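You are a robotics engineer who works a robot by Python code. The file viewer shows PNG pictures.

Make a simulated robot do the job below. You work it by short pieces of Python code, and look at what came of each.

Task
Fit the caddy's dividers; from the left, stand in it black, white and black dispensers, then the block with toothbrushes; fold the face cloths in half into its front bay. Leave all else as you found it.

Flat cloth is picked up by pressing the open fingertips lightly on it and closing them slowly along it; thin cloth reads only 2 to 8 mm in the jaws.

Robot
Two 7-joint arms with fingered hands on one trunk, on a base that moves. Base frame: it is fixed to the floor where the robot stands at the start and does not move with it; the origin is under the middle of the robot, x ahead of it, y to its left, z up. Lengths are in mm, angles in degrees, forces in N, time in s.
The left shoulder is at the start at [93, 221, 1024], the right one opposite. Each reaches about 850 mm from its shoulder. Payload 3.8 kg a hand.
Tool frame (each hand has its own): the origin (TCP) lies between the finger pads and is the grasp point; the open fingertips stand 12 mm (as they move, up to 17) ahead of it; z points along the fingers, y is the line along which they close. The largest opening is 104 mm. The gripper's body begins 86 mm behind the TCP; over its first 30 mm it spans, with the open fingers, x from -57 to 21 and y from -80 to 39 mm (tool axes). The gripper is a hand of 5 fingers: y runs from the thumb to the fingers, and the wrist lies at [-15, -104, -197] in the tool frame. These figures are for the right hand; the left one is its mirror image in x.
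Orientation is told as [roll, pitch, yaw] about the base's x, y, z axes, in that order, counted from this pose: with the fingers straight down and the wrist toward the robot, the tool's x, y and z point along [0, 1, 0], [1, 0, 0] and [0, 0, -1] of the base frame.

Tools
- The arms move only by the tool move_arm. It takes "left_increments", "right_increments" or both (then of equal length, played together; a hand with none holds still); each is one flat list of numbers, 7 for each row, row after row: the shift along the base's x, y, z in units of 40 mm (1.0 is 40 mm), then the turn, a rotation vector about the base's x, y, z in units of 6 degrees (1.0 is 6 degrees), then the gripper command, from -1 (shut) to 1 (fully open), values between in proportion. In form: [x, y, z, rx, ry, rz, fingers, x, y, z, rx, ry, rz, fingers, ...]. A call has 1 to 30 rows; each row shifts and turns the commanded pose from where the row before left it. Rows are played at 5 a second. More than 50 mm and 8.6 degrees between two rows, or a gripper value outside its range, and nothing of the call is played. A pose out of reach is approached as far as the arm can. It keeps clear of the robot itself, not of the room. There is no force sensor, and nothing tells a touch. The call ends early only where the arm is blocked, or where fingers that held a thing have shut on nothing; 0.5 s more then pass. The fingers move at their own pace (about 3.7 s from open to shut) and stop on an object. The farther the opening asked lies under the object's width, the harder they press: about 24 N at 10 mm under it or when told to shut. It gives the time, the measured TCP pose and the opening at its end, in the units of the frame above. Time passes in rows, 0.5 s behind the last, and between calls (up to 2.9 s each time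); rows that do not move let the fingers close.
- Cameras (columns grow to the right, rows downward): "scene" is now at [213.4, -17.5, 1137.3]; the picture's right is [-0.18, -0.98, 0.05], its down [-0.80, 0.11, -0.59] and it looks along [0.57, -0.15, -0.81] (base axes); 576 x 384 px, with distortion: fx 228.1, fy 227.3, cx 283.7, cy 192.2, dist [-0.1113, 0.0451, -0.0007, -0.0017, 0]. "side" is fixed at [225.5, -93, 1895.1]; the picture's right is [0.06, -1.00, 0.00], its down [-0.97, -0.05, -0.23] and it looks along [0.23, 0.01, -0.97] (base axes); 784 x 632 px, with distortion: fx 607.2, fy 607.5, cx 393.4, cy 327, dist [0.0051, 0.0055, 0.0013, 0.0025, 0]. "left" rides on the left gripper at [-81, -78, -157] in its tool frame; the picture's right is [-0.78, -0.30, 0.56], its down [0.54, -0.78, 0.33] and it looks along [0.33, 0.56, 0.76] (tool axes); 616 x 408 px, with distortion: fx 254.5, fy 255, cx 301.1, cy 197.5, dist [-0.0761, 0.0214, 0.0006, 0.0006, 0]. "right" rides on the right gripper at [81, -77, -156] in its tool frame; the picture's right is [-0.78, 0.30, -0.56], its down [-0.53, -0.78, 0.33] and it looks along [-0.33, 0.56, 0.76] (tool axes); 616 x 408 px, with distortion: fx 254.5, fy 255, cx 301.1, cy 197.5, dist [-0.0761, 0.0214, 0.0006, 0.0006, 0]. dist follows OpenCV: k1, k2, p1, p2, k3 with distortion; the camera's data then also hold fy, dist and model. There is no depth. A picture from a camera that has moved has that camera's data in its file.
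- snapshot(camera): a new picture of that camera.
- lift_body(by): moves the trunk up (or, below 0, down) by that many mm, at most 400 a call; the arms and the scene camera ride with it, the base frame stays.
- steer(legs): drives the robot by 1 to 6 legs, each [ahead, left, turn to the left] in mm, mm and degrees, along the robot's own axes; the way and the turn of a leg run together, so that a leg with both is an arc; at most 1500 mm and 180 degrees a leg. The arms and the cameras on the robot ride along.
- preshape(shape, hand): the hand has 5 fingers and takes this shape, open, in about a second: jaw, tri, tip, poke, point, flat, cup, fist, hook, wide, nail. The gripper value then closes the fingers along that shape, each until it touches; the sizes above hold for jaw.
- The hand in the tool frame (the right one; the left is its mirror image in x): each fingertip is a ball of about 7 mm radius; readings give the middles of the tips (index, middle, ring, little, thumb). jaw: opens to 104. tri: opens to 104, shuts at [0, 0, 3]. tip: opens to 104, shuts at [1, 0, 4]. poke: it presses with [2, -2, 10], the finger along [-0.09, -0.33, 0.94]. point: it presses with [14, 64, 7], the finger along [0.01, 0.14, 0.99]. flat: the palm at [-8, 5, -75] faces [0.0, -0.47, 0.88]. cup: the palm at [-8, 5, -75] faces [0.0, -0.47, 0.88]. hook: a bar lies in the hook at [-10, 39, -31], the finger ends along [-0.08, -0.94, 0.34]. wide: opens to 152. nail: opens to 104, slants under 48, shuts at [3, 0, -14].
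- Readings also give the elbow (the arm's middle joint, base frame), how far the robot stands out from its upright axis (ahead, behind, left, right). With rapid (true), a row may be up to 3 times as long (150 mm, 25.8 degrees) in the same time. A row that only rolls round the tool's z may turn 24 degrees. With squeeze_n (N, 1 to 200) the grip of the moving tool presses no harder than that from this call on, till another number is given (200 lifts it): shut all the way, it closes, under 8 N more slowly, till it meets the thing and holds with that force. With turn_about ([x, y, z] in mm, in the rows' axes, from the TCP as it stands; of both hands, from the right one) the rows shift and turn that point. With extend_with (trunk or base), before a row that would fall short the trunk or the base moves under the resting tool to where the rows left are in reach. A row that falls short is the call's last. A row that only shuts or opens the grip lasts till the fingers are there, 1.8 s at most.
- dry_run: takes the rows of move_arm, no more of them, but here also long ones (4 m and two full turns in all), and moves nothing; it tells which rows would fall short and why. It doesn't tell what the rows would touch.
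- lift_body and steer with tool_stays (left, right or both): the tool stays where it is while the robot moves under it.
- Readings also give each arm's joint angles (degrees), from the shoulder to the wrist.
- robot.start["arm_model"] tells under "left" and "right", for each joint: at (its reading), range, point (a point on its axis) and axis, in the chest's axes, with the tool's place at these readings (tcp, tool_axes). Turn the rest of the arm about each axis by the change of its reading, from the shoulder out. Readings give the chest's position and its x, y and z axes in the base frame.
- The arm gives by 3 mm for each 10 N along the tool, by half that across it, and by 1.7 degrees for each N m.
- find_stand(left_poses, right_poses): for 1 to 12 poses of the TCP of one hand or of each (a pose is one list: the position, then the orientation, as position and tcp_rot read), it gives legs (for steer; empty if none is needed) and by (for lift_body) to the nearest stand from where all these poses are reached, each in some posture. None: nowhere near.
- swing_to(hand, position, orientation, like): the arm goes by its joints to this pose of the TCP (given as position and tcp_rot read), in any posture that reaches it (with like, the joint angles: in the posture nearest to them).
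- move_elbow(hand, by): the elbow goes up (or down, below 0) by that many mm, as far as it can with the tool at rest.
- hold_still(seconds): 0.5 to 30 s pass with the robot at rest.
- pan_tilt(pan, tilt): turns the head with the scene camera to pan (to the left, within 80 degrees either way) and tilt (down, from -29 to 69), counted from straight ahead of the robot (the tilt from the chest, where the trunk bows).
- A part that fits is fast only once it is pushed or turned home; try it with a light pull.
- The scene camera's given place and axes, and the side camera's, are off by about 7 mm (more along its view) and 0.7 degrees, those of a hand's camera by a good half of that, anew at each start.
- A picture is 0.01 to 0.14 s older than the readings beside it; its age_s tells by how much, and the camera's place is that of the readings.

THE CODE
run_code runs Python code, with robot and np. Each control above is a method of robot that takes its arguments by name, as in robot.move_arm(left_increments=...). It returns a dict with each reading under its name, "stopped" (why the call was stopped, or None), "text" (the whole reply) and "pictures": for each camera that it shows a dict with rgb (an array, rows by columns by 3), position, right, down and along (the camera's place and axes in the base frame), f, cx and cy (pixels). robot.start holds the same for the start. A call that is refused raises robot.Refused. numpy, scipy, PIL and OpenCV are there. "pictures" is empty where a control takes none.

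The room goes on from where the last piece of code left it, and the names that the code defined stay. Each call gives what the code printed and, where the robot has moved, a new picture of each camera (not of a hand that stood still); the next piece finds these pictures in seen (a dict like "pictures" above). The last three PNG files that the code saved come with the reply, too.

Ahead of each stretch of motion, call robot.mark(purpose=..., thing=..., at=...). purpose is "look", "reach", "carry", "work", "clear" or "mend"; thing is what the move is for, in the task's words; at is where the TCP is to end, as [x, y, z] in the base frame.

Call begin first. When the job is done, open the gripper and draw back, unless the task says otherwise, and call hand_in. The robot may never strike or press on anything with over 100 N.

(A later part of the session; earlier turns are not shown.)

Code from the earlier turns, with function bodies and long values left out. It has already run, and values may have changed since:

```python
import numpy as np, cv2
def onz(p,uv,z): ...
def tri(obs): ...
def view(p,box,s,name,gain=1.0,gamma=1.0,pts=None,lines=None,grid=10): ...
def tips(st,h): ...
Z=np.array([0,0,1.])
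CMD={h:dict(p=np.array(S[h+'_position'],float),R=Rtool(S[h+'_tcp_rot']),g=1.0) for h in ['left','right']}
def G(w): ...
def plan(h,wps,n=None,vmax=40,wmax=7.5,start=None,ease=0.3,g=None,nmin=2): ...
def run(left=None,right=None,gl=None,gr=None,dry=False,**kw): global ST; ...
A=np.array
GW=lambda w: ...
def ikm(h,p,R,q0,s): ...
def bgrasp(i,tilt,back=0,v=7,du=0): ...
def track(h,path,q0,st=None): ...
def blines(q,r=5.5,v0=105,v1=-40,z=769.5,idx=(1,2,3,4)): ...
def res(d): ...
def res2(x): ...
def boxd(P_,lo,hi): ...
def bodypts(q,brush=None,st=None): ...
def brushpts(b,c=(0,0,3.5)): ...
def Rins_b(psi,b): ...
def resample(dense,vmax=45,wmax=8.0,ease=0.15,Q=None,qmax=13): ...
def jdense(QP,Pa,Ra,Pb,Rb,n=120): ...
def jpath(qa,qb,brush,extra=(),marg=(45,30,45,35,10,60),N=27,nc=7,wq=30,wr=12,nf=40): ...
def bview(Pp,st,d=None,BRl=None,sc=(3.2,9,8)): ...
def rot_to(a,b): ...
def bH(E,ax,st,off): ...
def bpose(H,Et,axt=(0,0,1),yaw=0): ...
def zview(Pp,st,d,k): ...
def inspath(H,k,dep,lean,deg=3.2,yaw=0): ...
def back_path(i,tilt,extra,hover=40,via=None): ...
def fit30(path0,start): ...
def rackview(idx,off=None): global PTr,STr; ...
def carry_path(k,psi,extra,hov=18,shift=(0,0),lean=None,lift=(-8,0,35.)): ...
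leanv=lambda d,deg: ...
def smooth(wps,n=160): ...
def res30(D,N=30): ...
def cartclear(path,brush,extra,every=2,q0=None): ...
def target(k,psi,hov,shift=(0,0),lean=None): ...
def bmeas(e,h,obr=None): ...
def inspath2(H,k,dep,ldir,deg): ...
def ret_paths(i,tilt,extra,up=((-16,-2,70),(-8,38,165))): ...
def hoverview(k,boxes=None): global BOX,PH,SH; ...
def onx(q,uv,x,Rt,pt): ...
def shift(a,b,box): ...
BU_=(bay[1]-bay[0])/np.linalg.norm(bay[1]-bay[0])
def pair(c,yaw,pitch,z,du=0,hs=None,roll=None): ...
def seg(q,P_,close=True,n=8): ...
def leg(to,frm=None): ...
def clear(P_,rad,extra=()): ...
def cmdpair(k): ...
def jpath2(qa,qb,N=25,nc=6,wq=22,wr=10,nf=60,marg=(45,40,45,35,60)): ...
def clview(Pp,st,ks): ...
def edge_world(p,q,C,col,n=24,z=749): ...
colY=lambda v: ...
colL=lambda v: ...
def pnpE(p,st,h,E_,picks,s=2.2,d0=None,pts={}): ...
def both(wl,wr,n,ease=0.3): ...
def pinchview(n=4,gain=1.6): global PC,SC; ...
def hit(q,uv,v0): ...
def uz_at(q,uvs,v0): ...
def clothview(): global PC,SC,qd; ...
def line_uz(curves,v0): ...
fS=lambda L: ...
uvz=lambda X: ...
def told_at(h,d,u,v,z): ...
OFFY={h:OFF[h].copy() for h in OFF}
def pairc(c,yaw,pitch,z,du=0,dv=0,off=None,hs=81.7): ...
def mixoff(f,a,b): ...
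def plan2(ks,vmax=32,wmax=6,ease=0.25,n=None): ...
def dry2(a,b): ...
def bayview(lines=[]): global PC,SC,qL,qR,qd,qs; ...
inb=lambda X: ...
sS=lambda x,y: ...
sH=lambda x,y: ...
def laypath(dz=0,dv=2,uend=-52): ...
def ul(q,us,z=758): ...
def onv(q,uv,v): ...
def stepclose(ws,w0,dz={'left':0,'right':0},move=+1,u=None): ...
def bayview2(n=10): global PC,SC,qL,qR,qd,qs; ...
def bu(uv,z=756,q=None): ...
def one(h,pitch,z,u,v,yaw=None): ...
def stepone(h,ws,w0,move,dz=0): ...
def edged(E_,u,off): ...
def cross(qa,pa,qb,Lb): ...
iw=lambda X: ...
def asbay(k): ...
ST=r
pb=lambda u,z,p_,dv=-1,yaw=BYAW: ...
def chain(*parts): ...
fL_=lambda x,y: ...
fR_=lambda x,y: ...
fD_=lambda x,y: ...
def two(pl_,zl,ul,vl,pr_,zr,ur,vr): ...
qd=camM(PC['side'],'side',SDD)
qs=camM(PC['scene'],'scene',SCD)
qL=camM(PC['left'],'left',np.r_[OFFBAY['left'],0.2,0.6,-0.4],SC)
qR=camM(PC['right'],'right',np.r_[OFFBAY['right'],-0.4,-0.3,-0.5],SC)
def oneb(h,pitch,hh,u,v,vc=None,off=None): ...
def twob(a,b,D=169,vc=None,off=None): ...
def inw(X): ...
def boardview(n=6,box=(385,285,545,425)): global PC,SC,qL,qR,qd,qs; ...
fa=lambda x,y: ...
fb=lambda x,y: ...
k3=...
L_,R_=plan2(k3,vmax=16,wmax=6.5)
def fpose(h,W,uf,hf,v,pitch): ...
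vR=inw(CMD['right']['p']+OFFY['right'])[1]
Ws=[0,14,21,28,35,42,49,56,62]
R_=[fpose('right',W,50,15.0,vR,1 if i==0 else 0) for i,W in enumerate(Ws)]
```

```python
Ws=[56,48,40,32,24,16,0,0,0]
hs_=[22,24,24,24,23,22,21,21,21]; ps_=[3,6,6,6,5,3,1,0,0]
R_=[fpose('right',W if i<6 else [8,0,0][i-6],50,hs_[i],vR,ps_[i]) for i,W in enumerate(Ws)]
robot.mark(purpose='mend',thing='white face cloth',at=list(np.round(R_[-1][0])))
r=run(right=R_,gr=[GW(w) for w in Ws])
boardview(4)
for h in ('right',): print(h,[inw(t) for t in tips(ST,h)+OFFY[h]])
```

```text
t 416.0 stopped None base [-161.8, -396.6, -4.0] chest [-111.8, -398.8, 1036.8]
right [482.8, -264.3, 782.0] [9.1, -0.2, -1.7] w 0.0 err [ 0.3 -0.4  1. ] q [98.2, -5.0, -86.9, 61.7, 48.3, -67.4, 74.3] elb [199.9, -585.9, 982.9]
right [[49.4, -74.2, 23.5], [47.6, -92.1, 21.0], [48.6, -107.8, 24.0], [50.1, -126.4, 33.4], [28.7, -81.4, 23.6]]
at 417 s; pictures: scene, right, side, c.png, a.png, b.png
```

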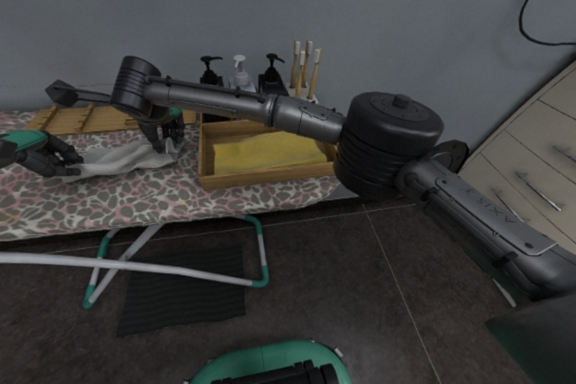

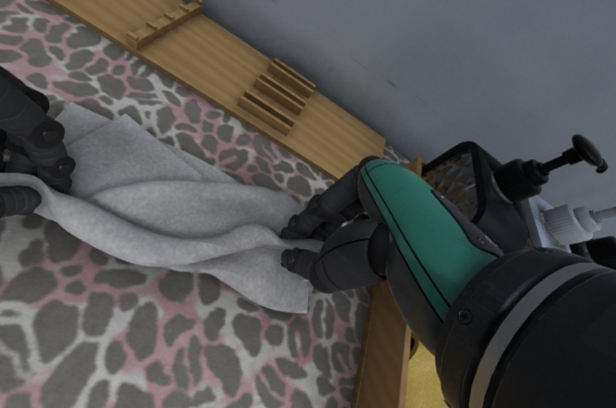

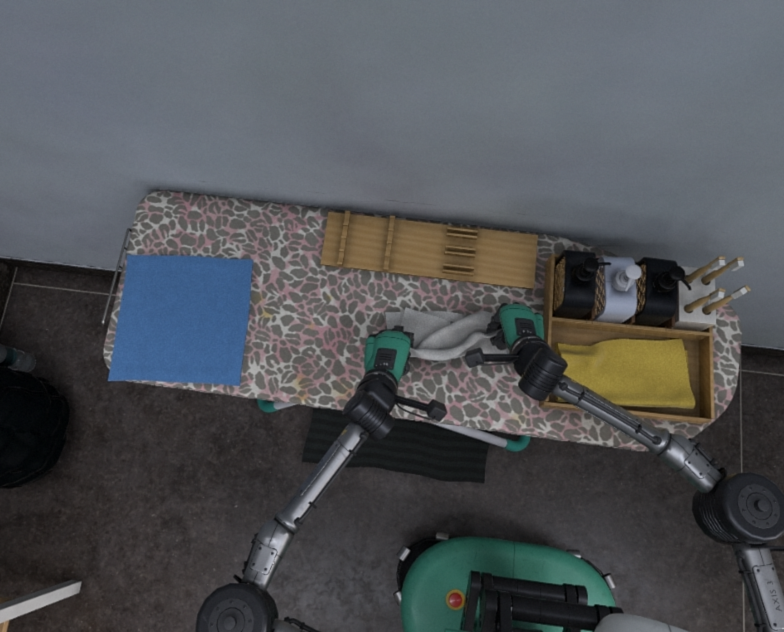

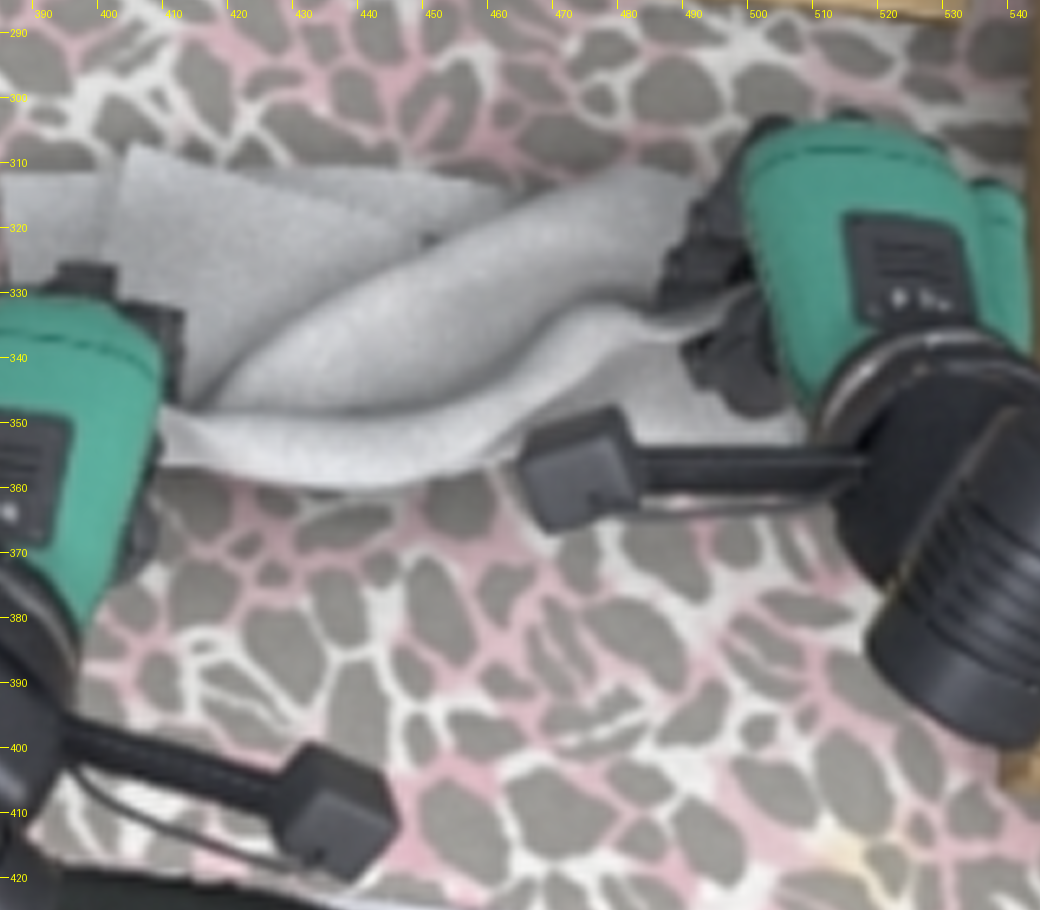

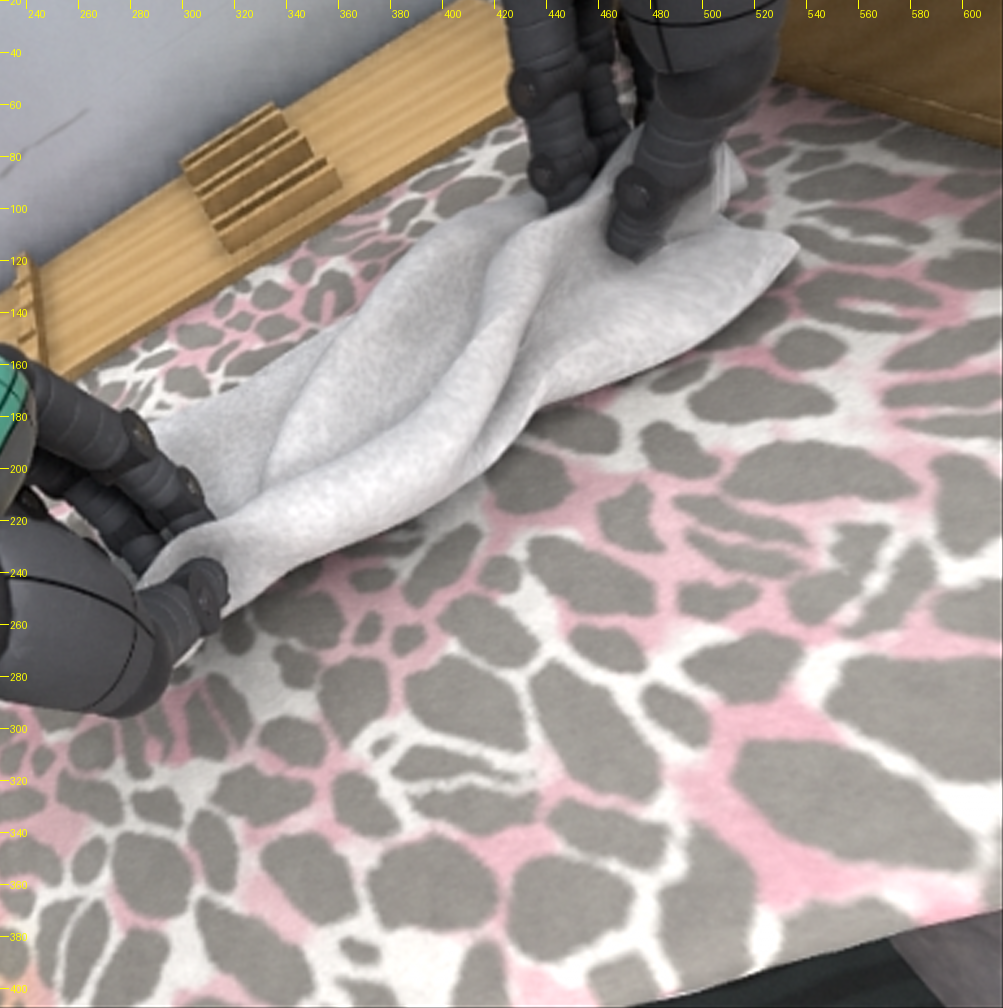

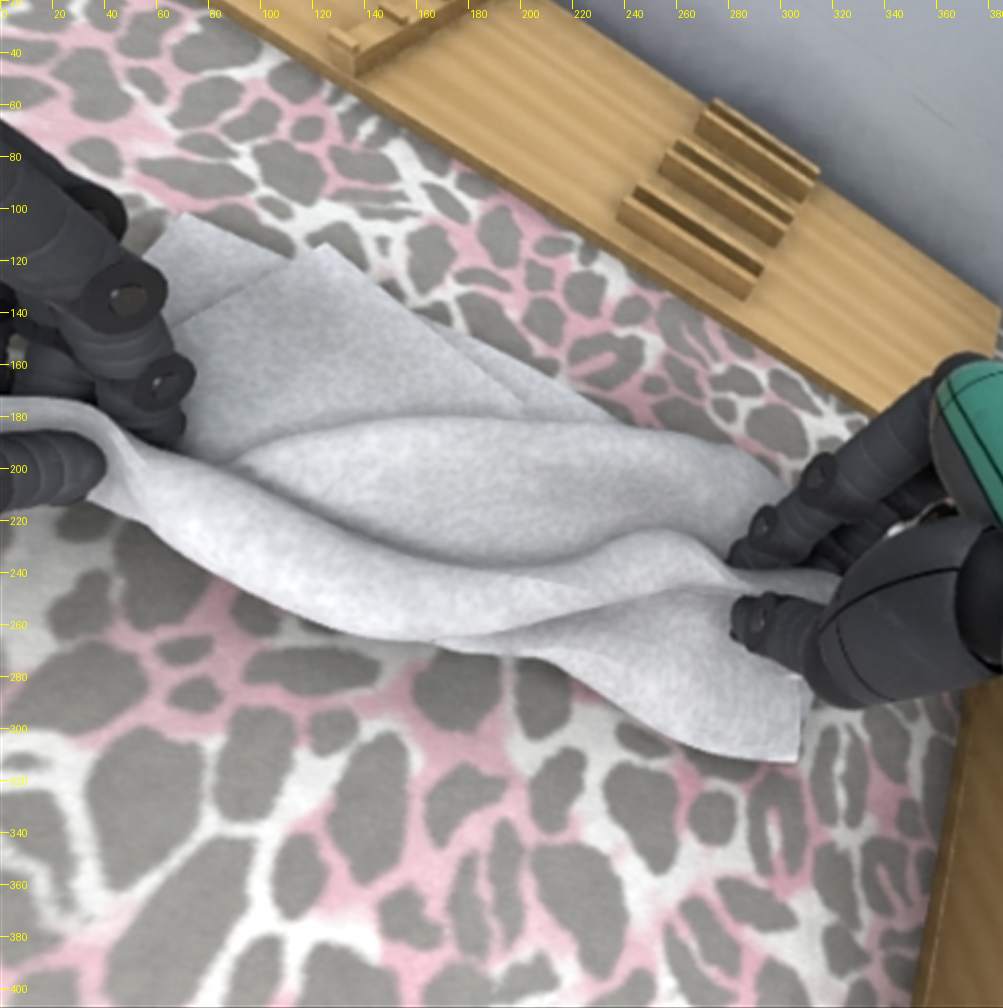

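```python
wp=[oneb('right',-6,56,28,-81),oneb('right',-12,68,-5,-80),oneb('right',-12,52,-38,-80),oneb('right',-10,30,-60,-78)]
R_=plan('right',wp,vmax=24)
robot.mark(purpose='mend',thing='white face cloth',at=list(np.round(R_[-1][0])))
r=run(right=R_,gr=[-1]*len(R_))
boardview(6,box=(370,285,545,425))
```

```text
t 418.8 stopped None base [-161.8, -396.6, -4.0] chest [-111.9, -398.8, 1036.9]
right [380.7, -256.0, 785.2] [9.4, -10.2, -1.9] w 0.0 err [0.3 0.1 0.9] q [98.2, 2.6, -93.5, 93.8, 33.1, -80.3, 98.1] elb [202.0, -624.2, 980.0]
at 419 s; pictures: scene, right, side, c.png, a.png, b.png
```

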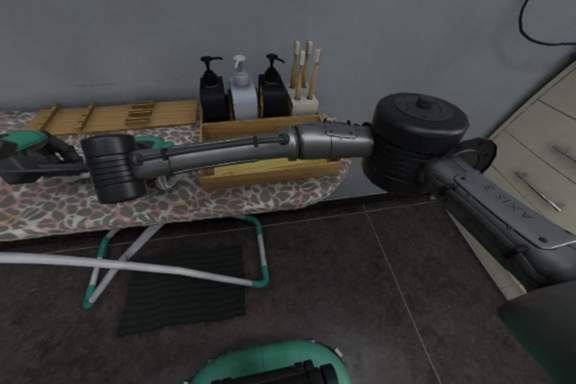

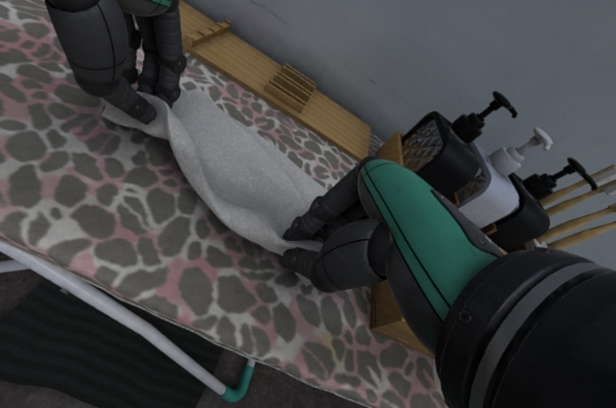

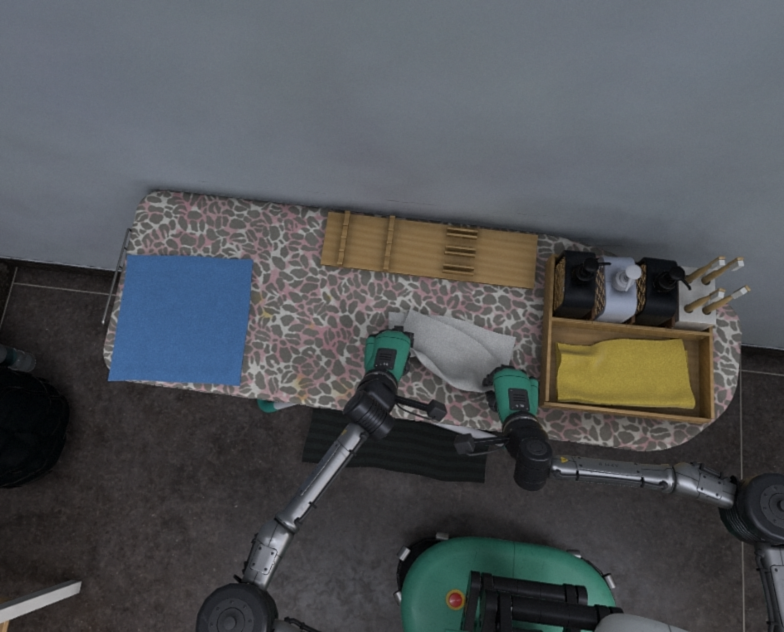

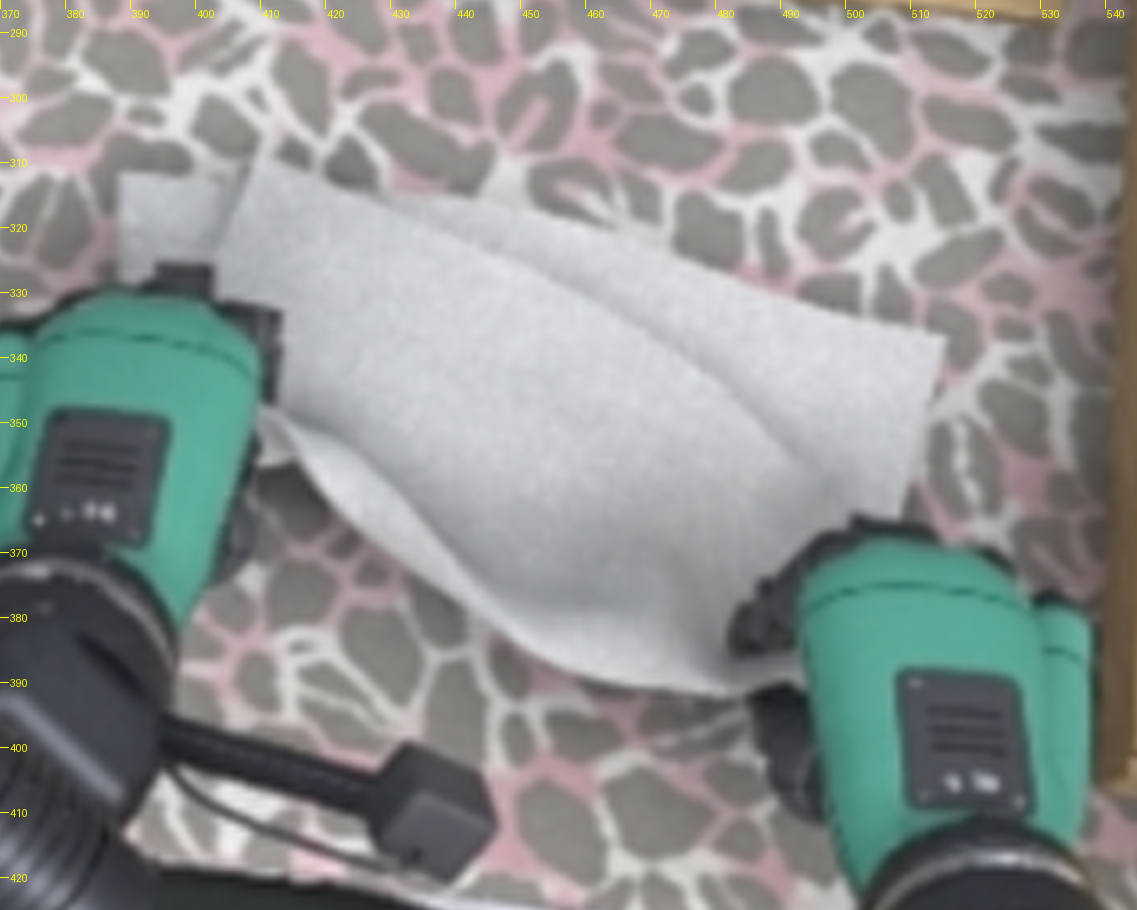

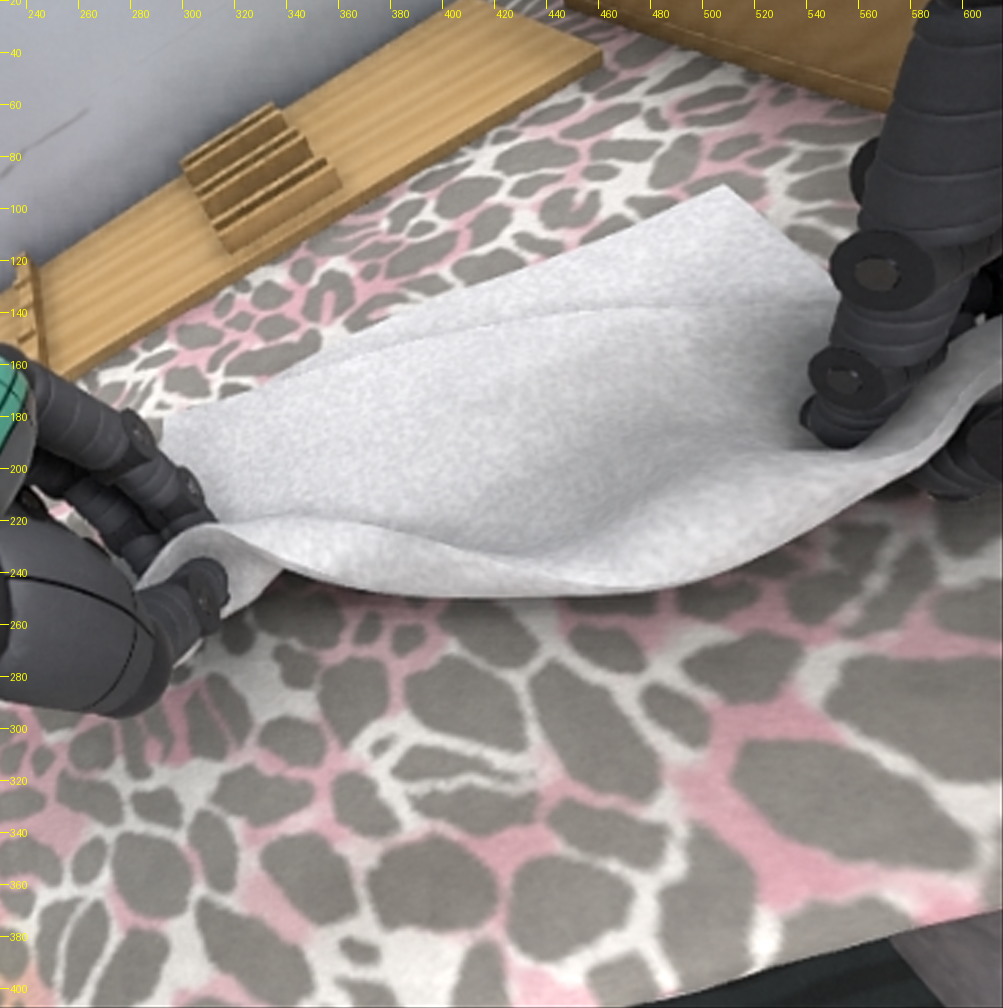

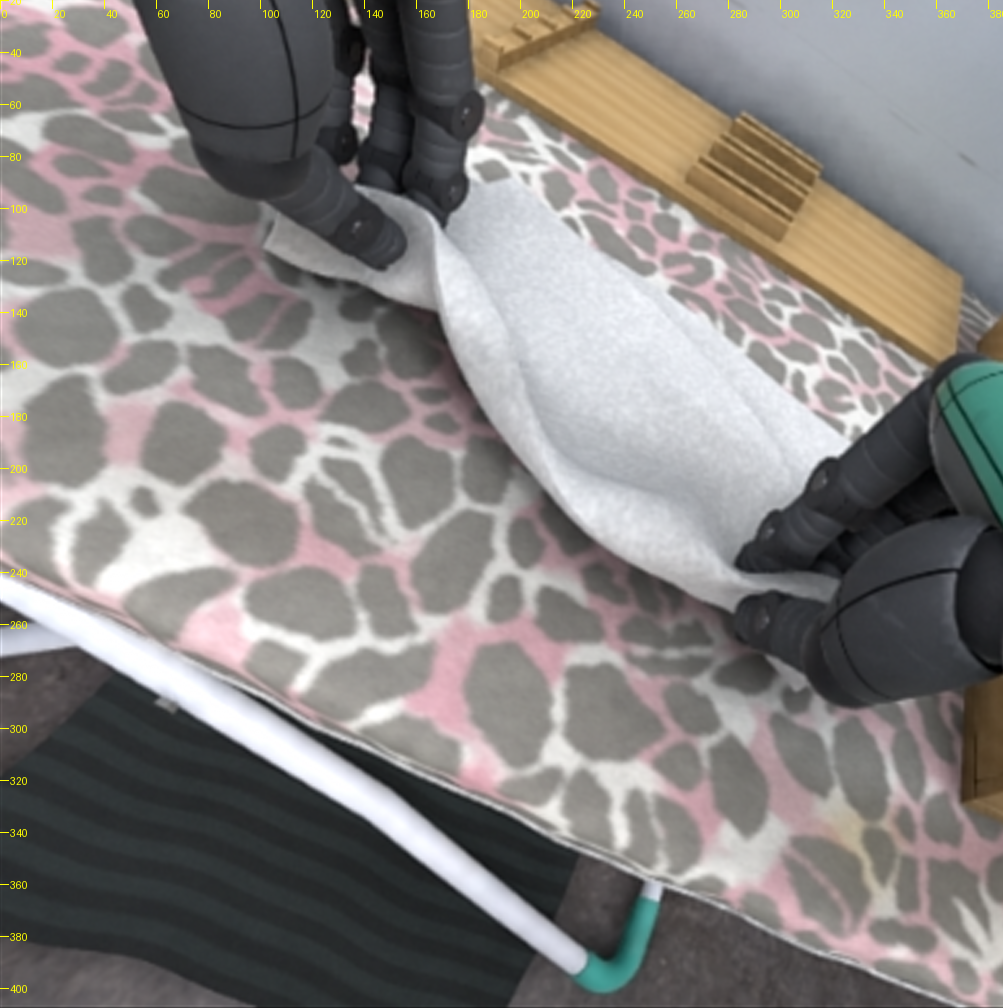

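```python
fc=lambda x,y:(370+x/6.5,285+y/6.5)
X,e=tri([(qd,A(fc(946,337))),(qL,A(fa(724,185)))]); print('BR',inw(X),e)
print('bottom edge',[inw(onz(qd,fc(*p),749)) for p in [(119,172),(215,178),(450,198),(560,215),(700,265),(820,315),(946,337)]])
print('bottom right side',[inw(onz(qd,fc(*p),749)) for p in [(925,420),(898,515)]])
print('top edge',[inw(onz(qd,fc(*p),754)) for p in [(258,150),(400,208),(540,270),(660,340),(740,400),(820,480)]])
print('top left side',[inw(onz(qd,fc(*p),754)) for p in [(240,200),(215,258)]])
print('bottom left side',[inw(onz(qd,fc(*p),749)) for p in [(121,230),(123,280)]])
print('top edge L cam',[inw(onz(qL,fa(*p),754)) for p in [(400,342),(520,315),(650,303),(760,303),(835,303)]])
print('front outline',[inw(onz(qd,fc(*p),780)) for p in [(300,450),(400,560),(550,660),(730,695)]])
for h in ('left','right'): print(h,inw(A(ST[h+'_position'])+OFFY[h]),[inw(t) for t in tips(ST,h)+OFFY[h]])
view(qL,(470,90,616,250),7,'a.png',gain=1.7,gamma=0.9,grid=20); view(qR,(200,170,360,320),7,'b.png',gain=1.7,gamma=0.9,grid=20); view(qs,(40,120,210,220),7,'c.png',gain=1.7,gamma=0.8,grid=20)
```

```text
BR [48.5, -126.6, -1.1] [array([-0.3, -0.3]), array([ 1.3, -0.1])]
bottom edge [[72.6, 122.6, 2.0], [73.7, 93.7, 2.0], [74.6, 23.1, 2.0], [72.7, -10.0, 2.0], [61.6, -52.7, 2.0], [50.0, -89.1, 2.0], [47.1, -126.7, 2.0]]
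bottom right side [[21.4, -121.9, 2.0], [-7.8, -115.6, 2.0]]
top edge [[82.3, 81.7, 7.0], [68.7, 37.9, 7.0], [54.0, -5.0, 7.0], [36.4, -41.9, 7.0], [20.8, -66.6, 7.0], [-0.7, -91.5, 7.0]]
top left side [[66.4, 85.6, 7.0], [47.9, 91.3, 7.0]]
bottom left side [[54.8, 120.1, 2.0], [39.6, 118.0, 2.0]]
top edge L cam [[51.7, -8.9, 7.0], [35.6, -44.4, 7.0], [14.7, -74.0, 7.0], [-3.4, -93.1, 7.0], [-14.3, -104.4, 7.0]]
front outline [[-12.2, 61.3, 33.0], [-41.0, 30.0, 33.0], [-65.2, -14.8, 33.0], [-69.9, -66.1, 33.0]]
left [-11.7, 83.0, 29.8] [[3.5, 75.2, 29.1], [0.2, 93.3, 27.3], [-4.4, 110.1, 27.0], [-2.2, 127.6, 36.3], [-13.6, 80.6, 31.4]]
right [-59.7, -77.8, 30.9] [[-54.6, -70.4, 28.2], [-53.9, -90.7, 25.0], [-59.0, -104.8, 26.5], [-58.6, -122.5, 36.1], [-69.2, -77.8, 26.6]]
at 419 s; pictures: a.png, b.png, c.png
```

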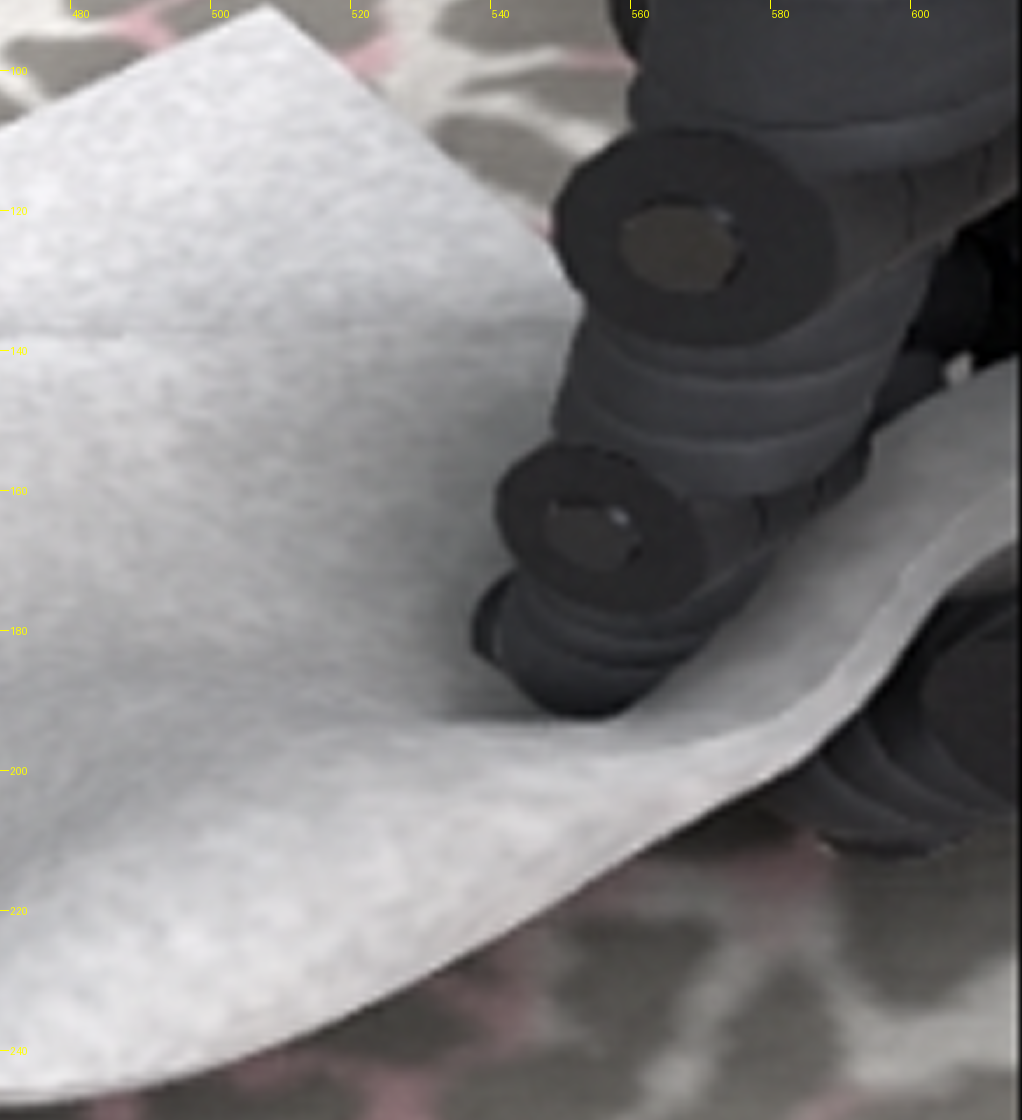

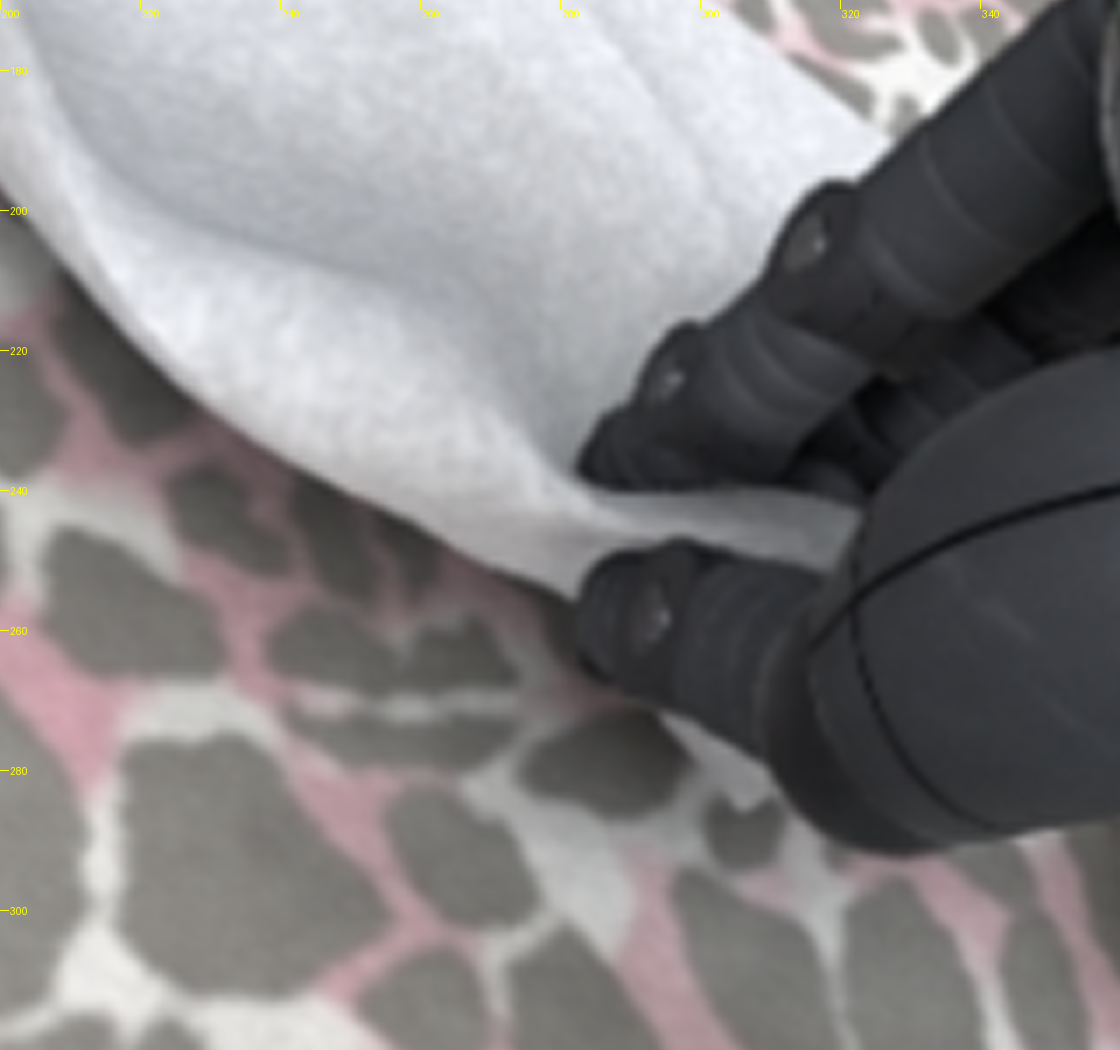

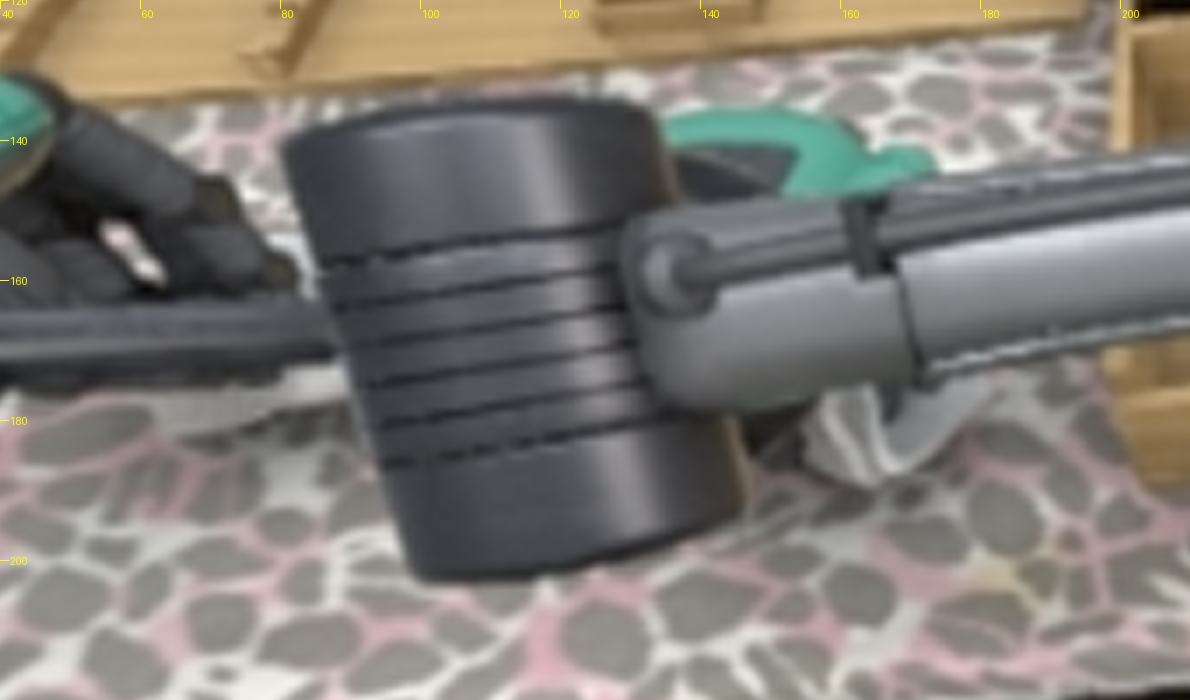

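```python
pl,Rl=CMD['left']['p'].copy(),CMD['left']['R'].copy(); pr,Rr=CMD['right']['p'].copy(),CMD['right']['R'].copy()
ws=[14,20,26,30,30]; sh=[3,7,11,14,15]
L_=[(pl-BU_*s,Rl) for s in sh]; R_=[(pr-BU_*s,Rr) for s in sh]
sv={h:dict(CMD[h]) for h in CMD}
CMD['left']['p']=L_[-1][0]; CMD['right']['p']=R_[-1][0]
ks=[{'left':oneb('left',-8,62,-24,84),'right':oneb('right',-8,66,-73,-79)},{'left':oneb('left',-4,66,10,98),'right':oneb('right',-4,70,-25,-90)},{'left':oneb('left',-1.7,40,44,110),'right':oneb('right',-1.7,40,20,-101)}]
a,b=plan2(ks,vmax=24); CMD.update(sv)
L_+=a; R_+=b; ws+=[30]*3+[27]*(len(a)-3)
robot.mark(purpose='mend',thing='white face cloth',at=list(np.round(R_[-1][0])))
r=run(left=L_,right=R_,gl=[G(w) for w in ws],gr=[GW(w) for w in ws])
boardview(6,box=(370,285,545,425))
for h in ('left','right'): print(h,[inw(t) for t in tips(ST,h)+OFFY[h]])
```

```text
t 422.3 stopped None base [-161.8, -396.6, -4.0] chest [-112.0, -398.8, 1037.3]
left [494.9, -74.4, 800.8] [-9.1, -1.6, -2.2] w 26.7 err [0.3 1.4 0.3] q [98.7, 71.8, -85.7, 91.8, 78.9, -47.8, 27.7] elb [75.2, 80.0, 1010.9]
right [459.2, -282.1, 795.0] [9.2, -2.1, -1.8] w 27.9 err [-0.1  0.4  0.7] q [99.1, 2.0, -87.6, 75.1, 46.0, -71.1, 80.2] elb [203.0, -620.9, 987.9]
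left [[65.9, 104.8, 38.5], [64.4, 122.4, 34.6], [64.8, 138.3, 36.5], [67.3, 155.5, 45.6], [22.4, 111.1, 36.6]]
right [[40.0, -93.4, 38.5], [41.2, -110.5, 35.2], [41.9, -127.2, 37.7], [43.5, -144.2, 46.4], [-0.7, -100.1, 37.2]]
at 422 s; pictures: scene, right, left, side, c.png, a.png, b.png
```

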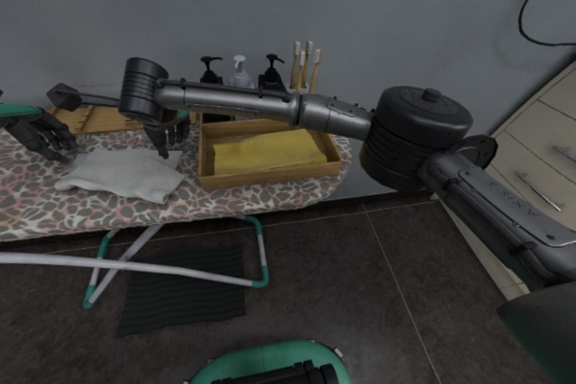

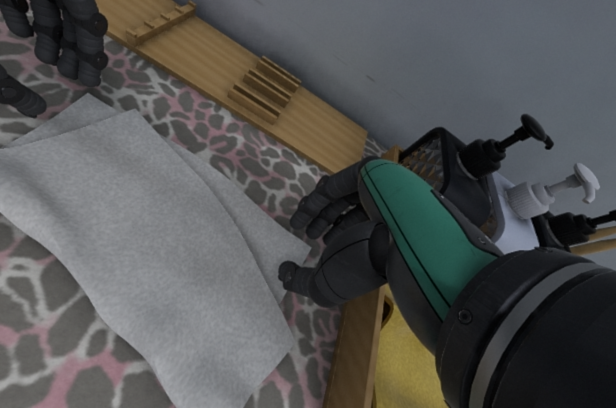

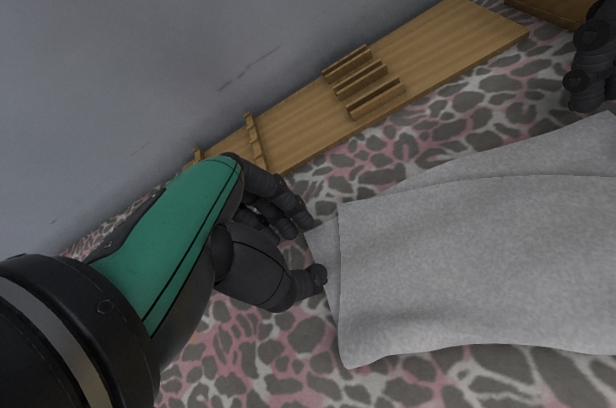

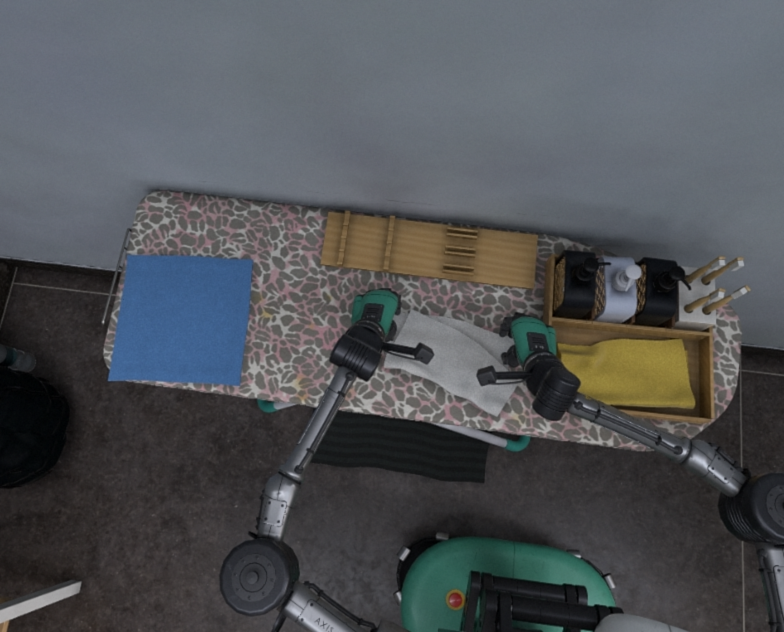

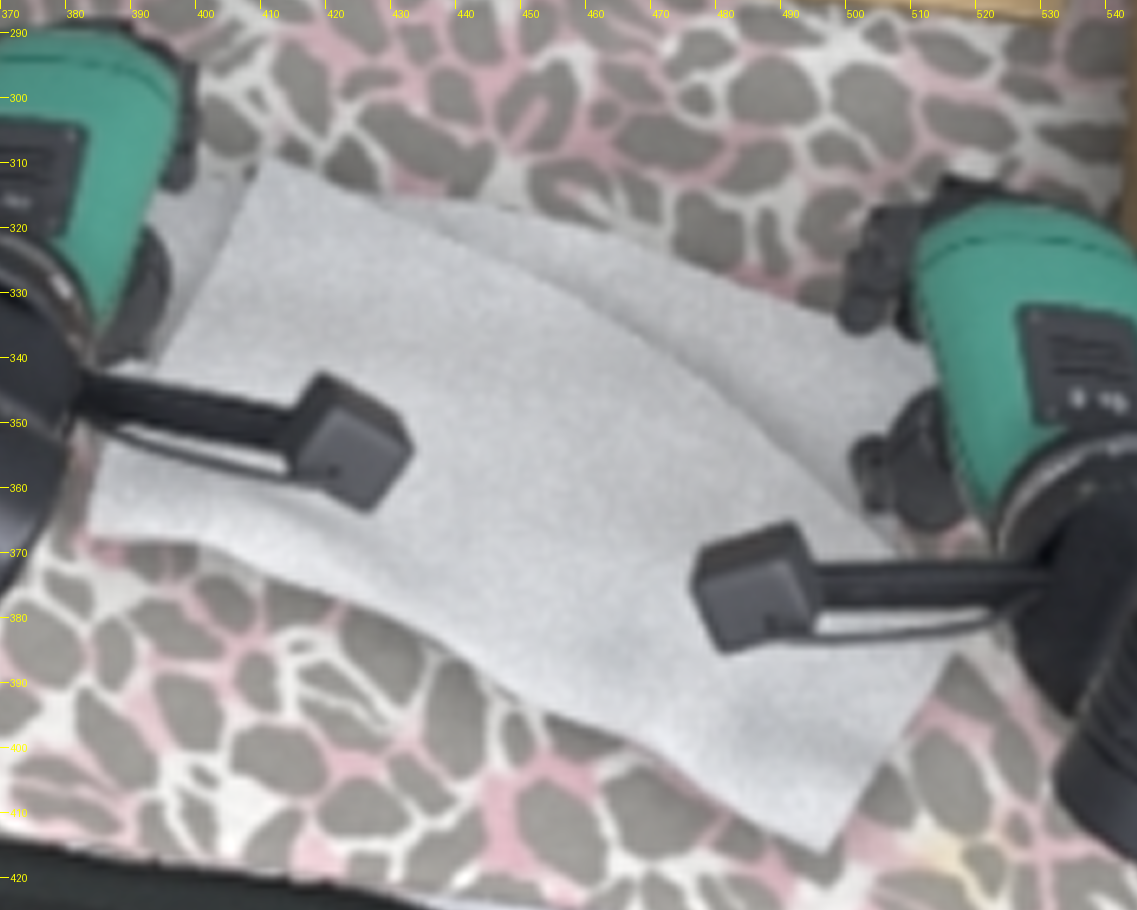

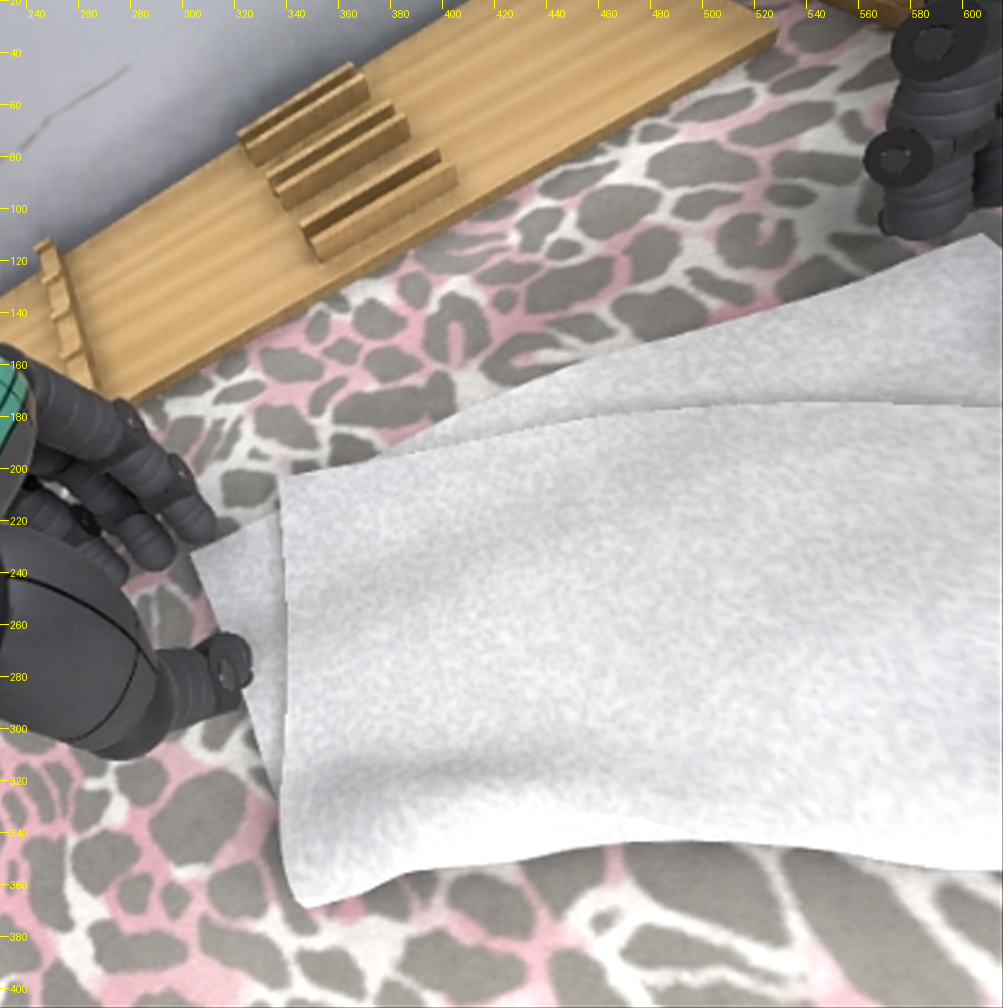

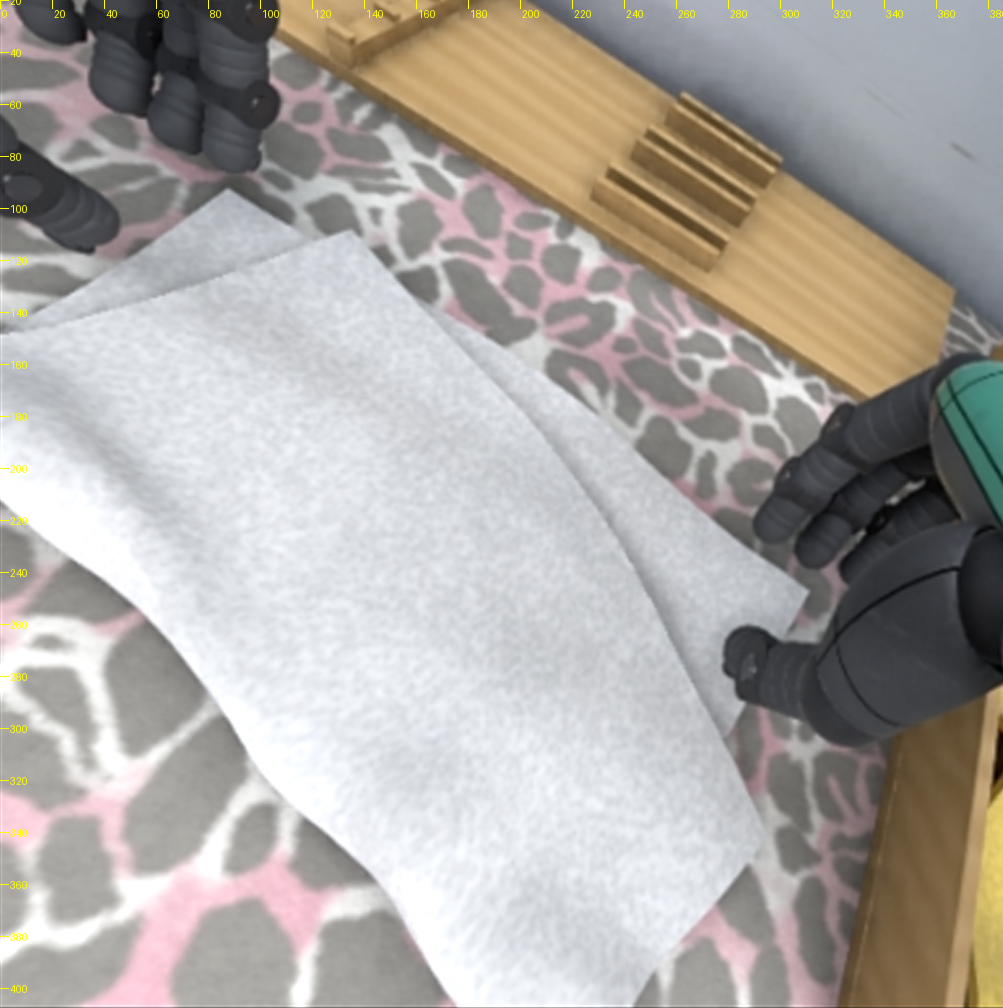

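```python
def P(q,f,pts,z): return [inw(onz(q,f(*p),z))[:2] for p in pts]
for nm,ob in {'BL':[(qL,fa(190,553)),(qR,fb(229,188))],'TL':[(qL,fa(278,477)),(qR,fb(350,230)),(qd,fc(263,153))],'BR':[(qL,fa(982,233)),(qR,fb(809,593))],'TR':[(qR,fb(767,846)),(qd,fc(965,640))]}.items():
    X,e=tri([(q,A(u)) for q,u in ob]); print(nm,inw(X),e)
print('L: BL,bottom edge',P(qL,fa,[(190,553),(275,514)],749),'bottom side',P(qL,fa,[(212,615),(243,695),(262,752),(279,800)],749))
print('L: top side',P(qL,fa,[(278,477),(285,560),(288,650),(284,740),(280,800)],753))
print('R: bottom side',P(qR,fb,[(229,188),(130,256),(30,322)],749),'top side',P(qR,fb,[(350,230),(240,272),(130,303),(30,325)],753))
print('R: BR edge',P(qR,fb,[(809,593),(730,543),(650,470),(560,393)],749),'side',P(qR,fb,[(788,635),(742,705),(726,738)],749))
print('R: top edge',P(qR,fb,[(560,455),(620,540),(665,625),(700,695),(726,745),(767,846)],753))
print('fold',P(qd,fc,[(88,533),(210,543),(400,620),(520,700),(650,745),(824,850)],757))
print('top right side',P(qd,fc,[(950,655),(890,745),(824,850)],753))
```

```text
BL [73.0, 119.7, 1.6] [array([0. , 0.1]), array([ 0.1, -0.1])]
TL [81.5, 79.8, 5.0] [array([-0.9,  0.6]), array([ 1.1, -0.1]), array([0.1, 0.3])]
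BR [44.6, -127.0, 1.1] [array([0.1, 0.5]), array([ 0.3, -0.3])]
TR [-42.3, -136.7, 4.3] [array([-0.4,  0.9]), array([ 0.1, -0.4])]
L: BL,bottom edge [[72.9, 119.6], [70.9, 85.7]] bottom side [[48.0, 119.5], [19.3, 118.6], [1.3, 118.9], [-12.8, 118.9]]
L: top side [[81.1, 78.7], [52.1, 88.3], [24.9, 98.8], [1.2, 110.1], [-13.3, 117.4]]
R: bottom side [[72.6, 119.4], [32.5, 118.2], [0.5, 117.6]] top side [[80.0, 79.7], [44.0, 91.4], [17.4, 103.5], [-1.6, 113.9]]
R: BR edge [[43.7, -126.5], [46.4, -91.0], [57.1, -53.0], [66.9, -11.2]] side [[24.7, -123.5], [-5.0, -115.4], [-16.8, -113.9]]
R: top edge [[42.4, -23.6], [25.2, -54.9], [6.2, -80.3], [-9.2, -99.6], [-19.8, -113.2], [-41.8, -136.1]]
fold [[-38.6, 120.1], [-37.9, 84.4], [-54.7, 27.4], [-74.3, -9.0], [-83.5, -47.2], [-108.3, -98.8]]
top right side [[-48.1, -132.3], [-75.9, -116.5], [-107.9, -99.4]]
at 422 s; pictures: none, as the robot has not moved
```

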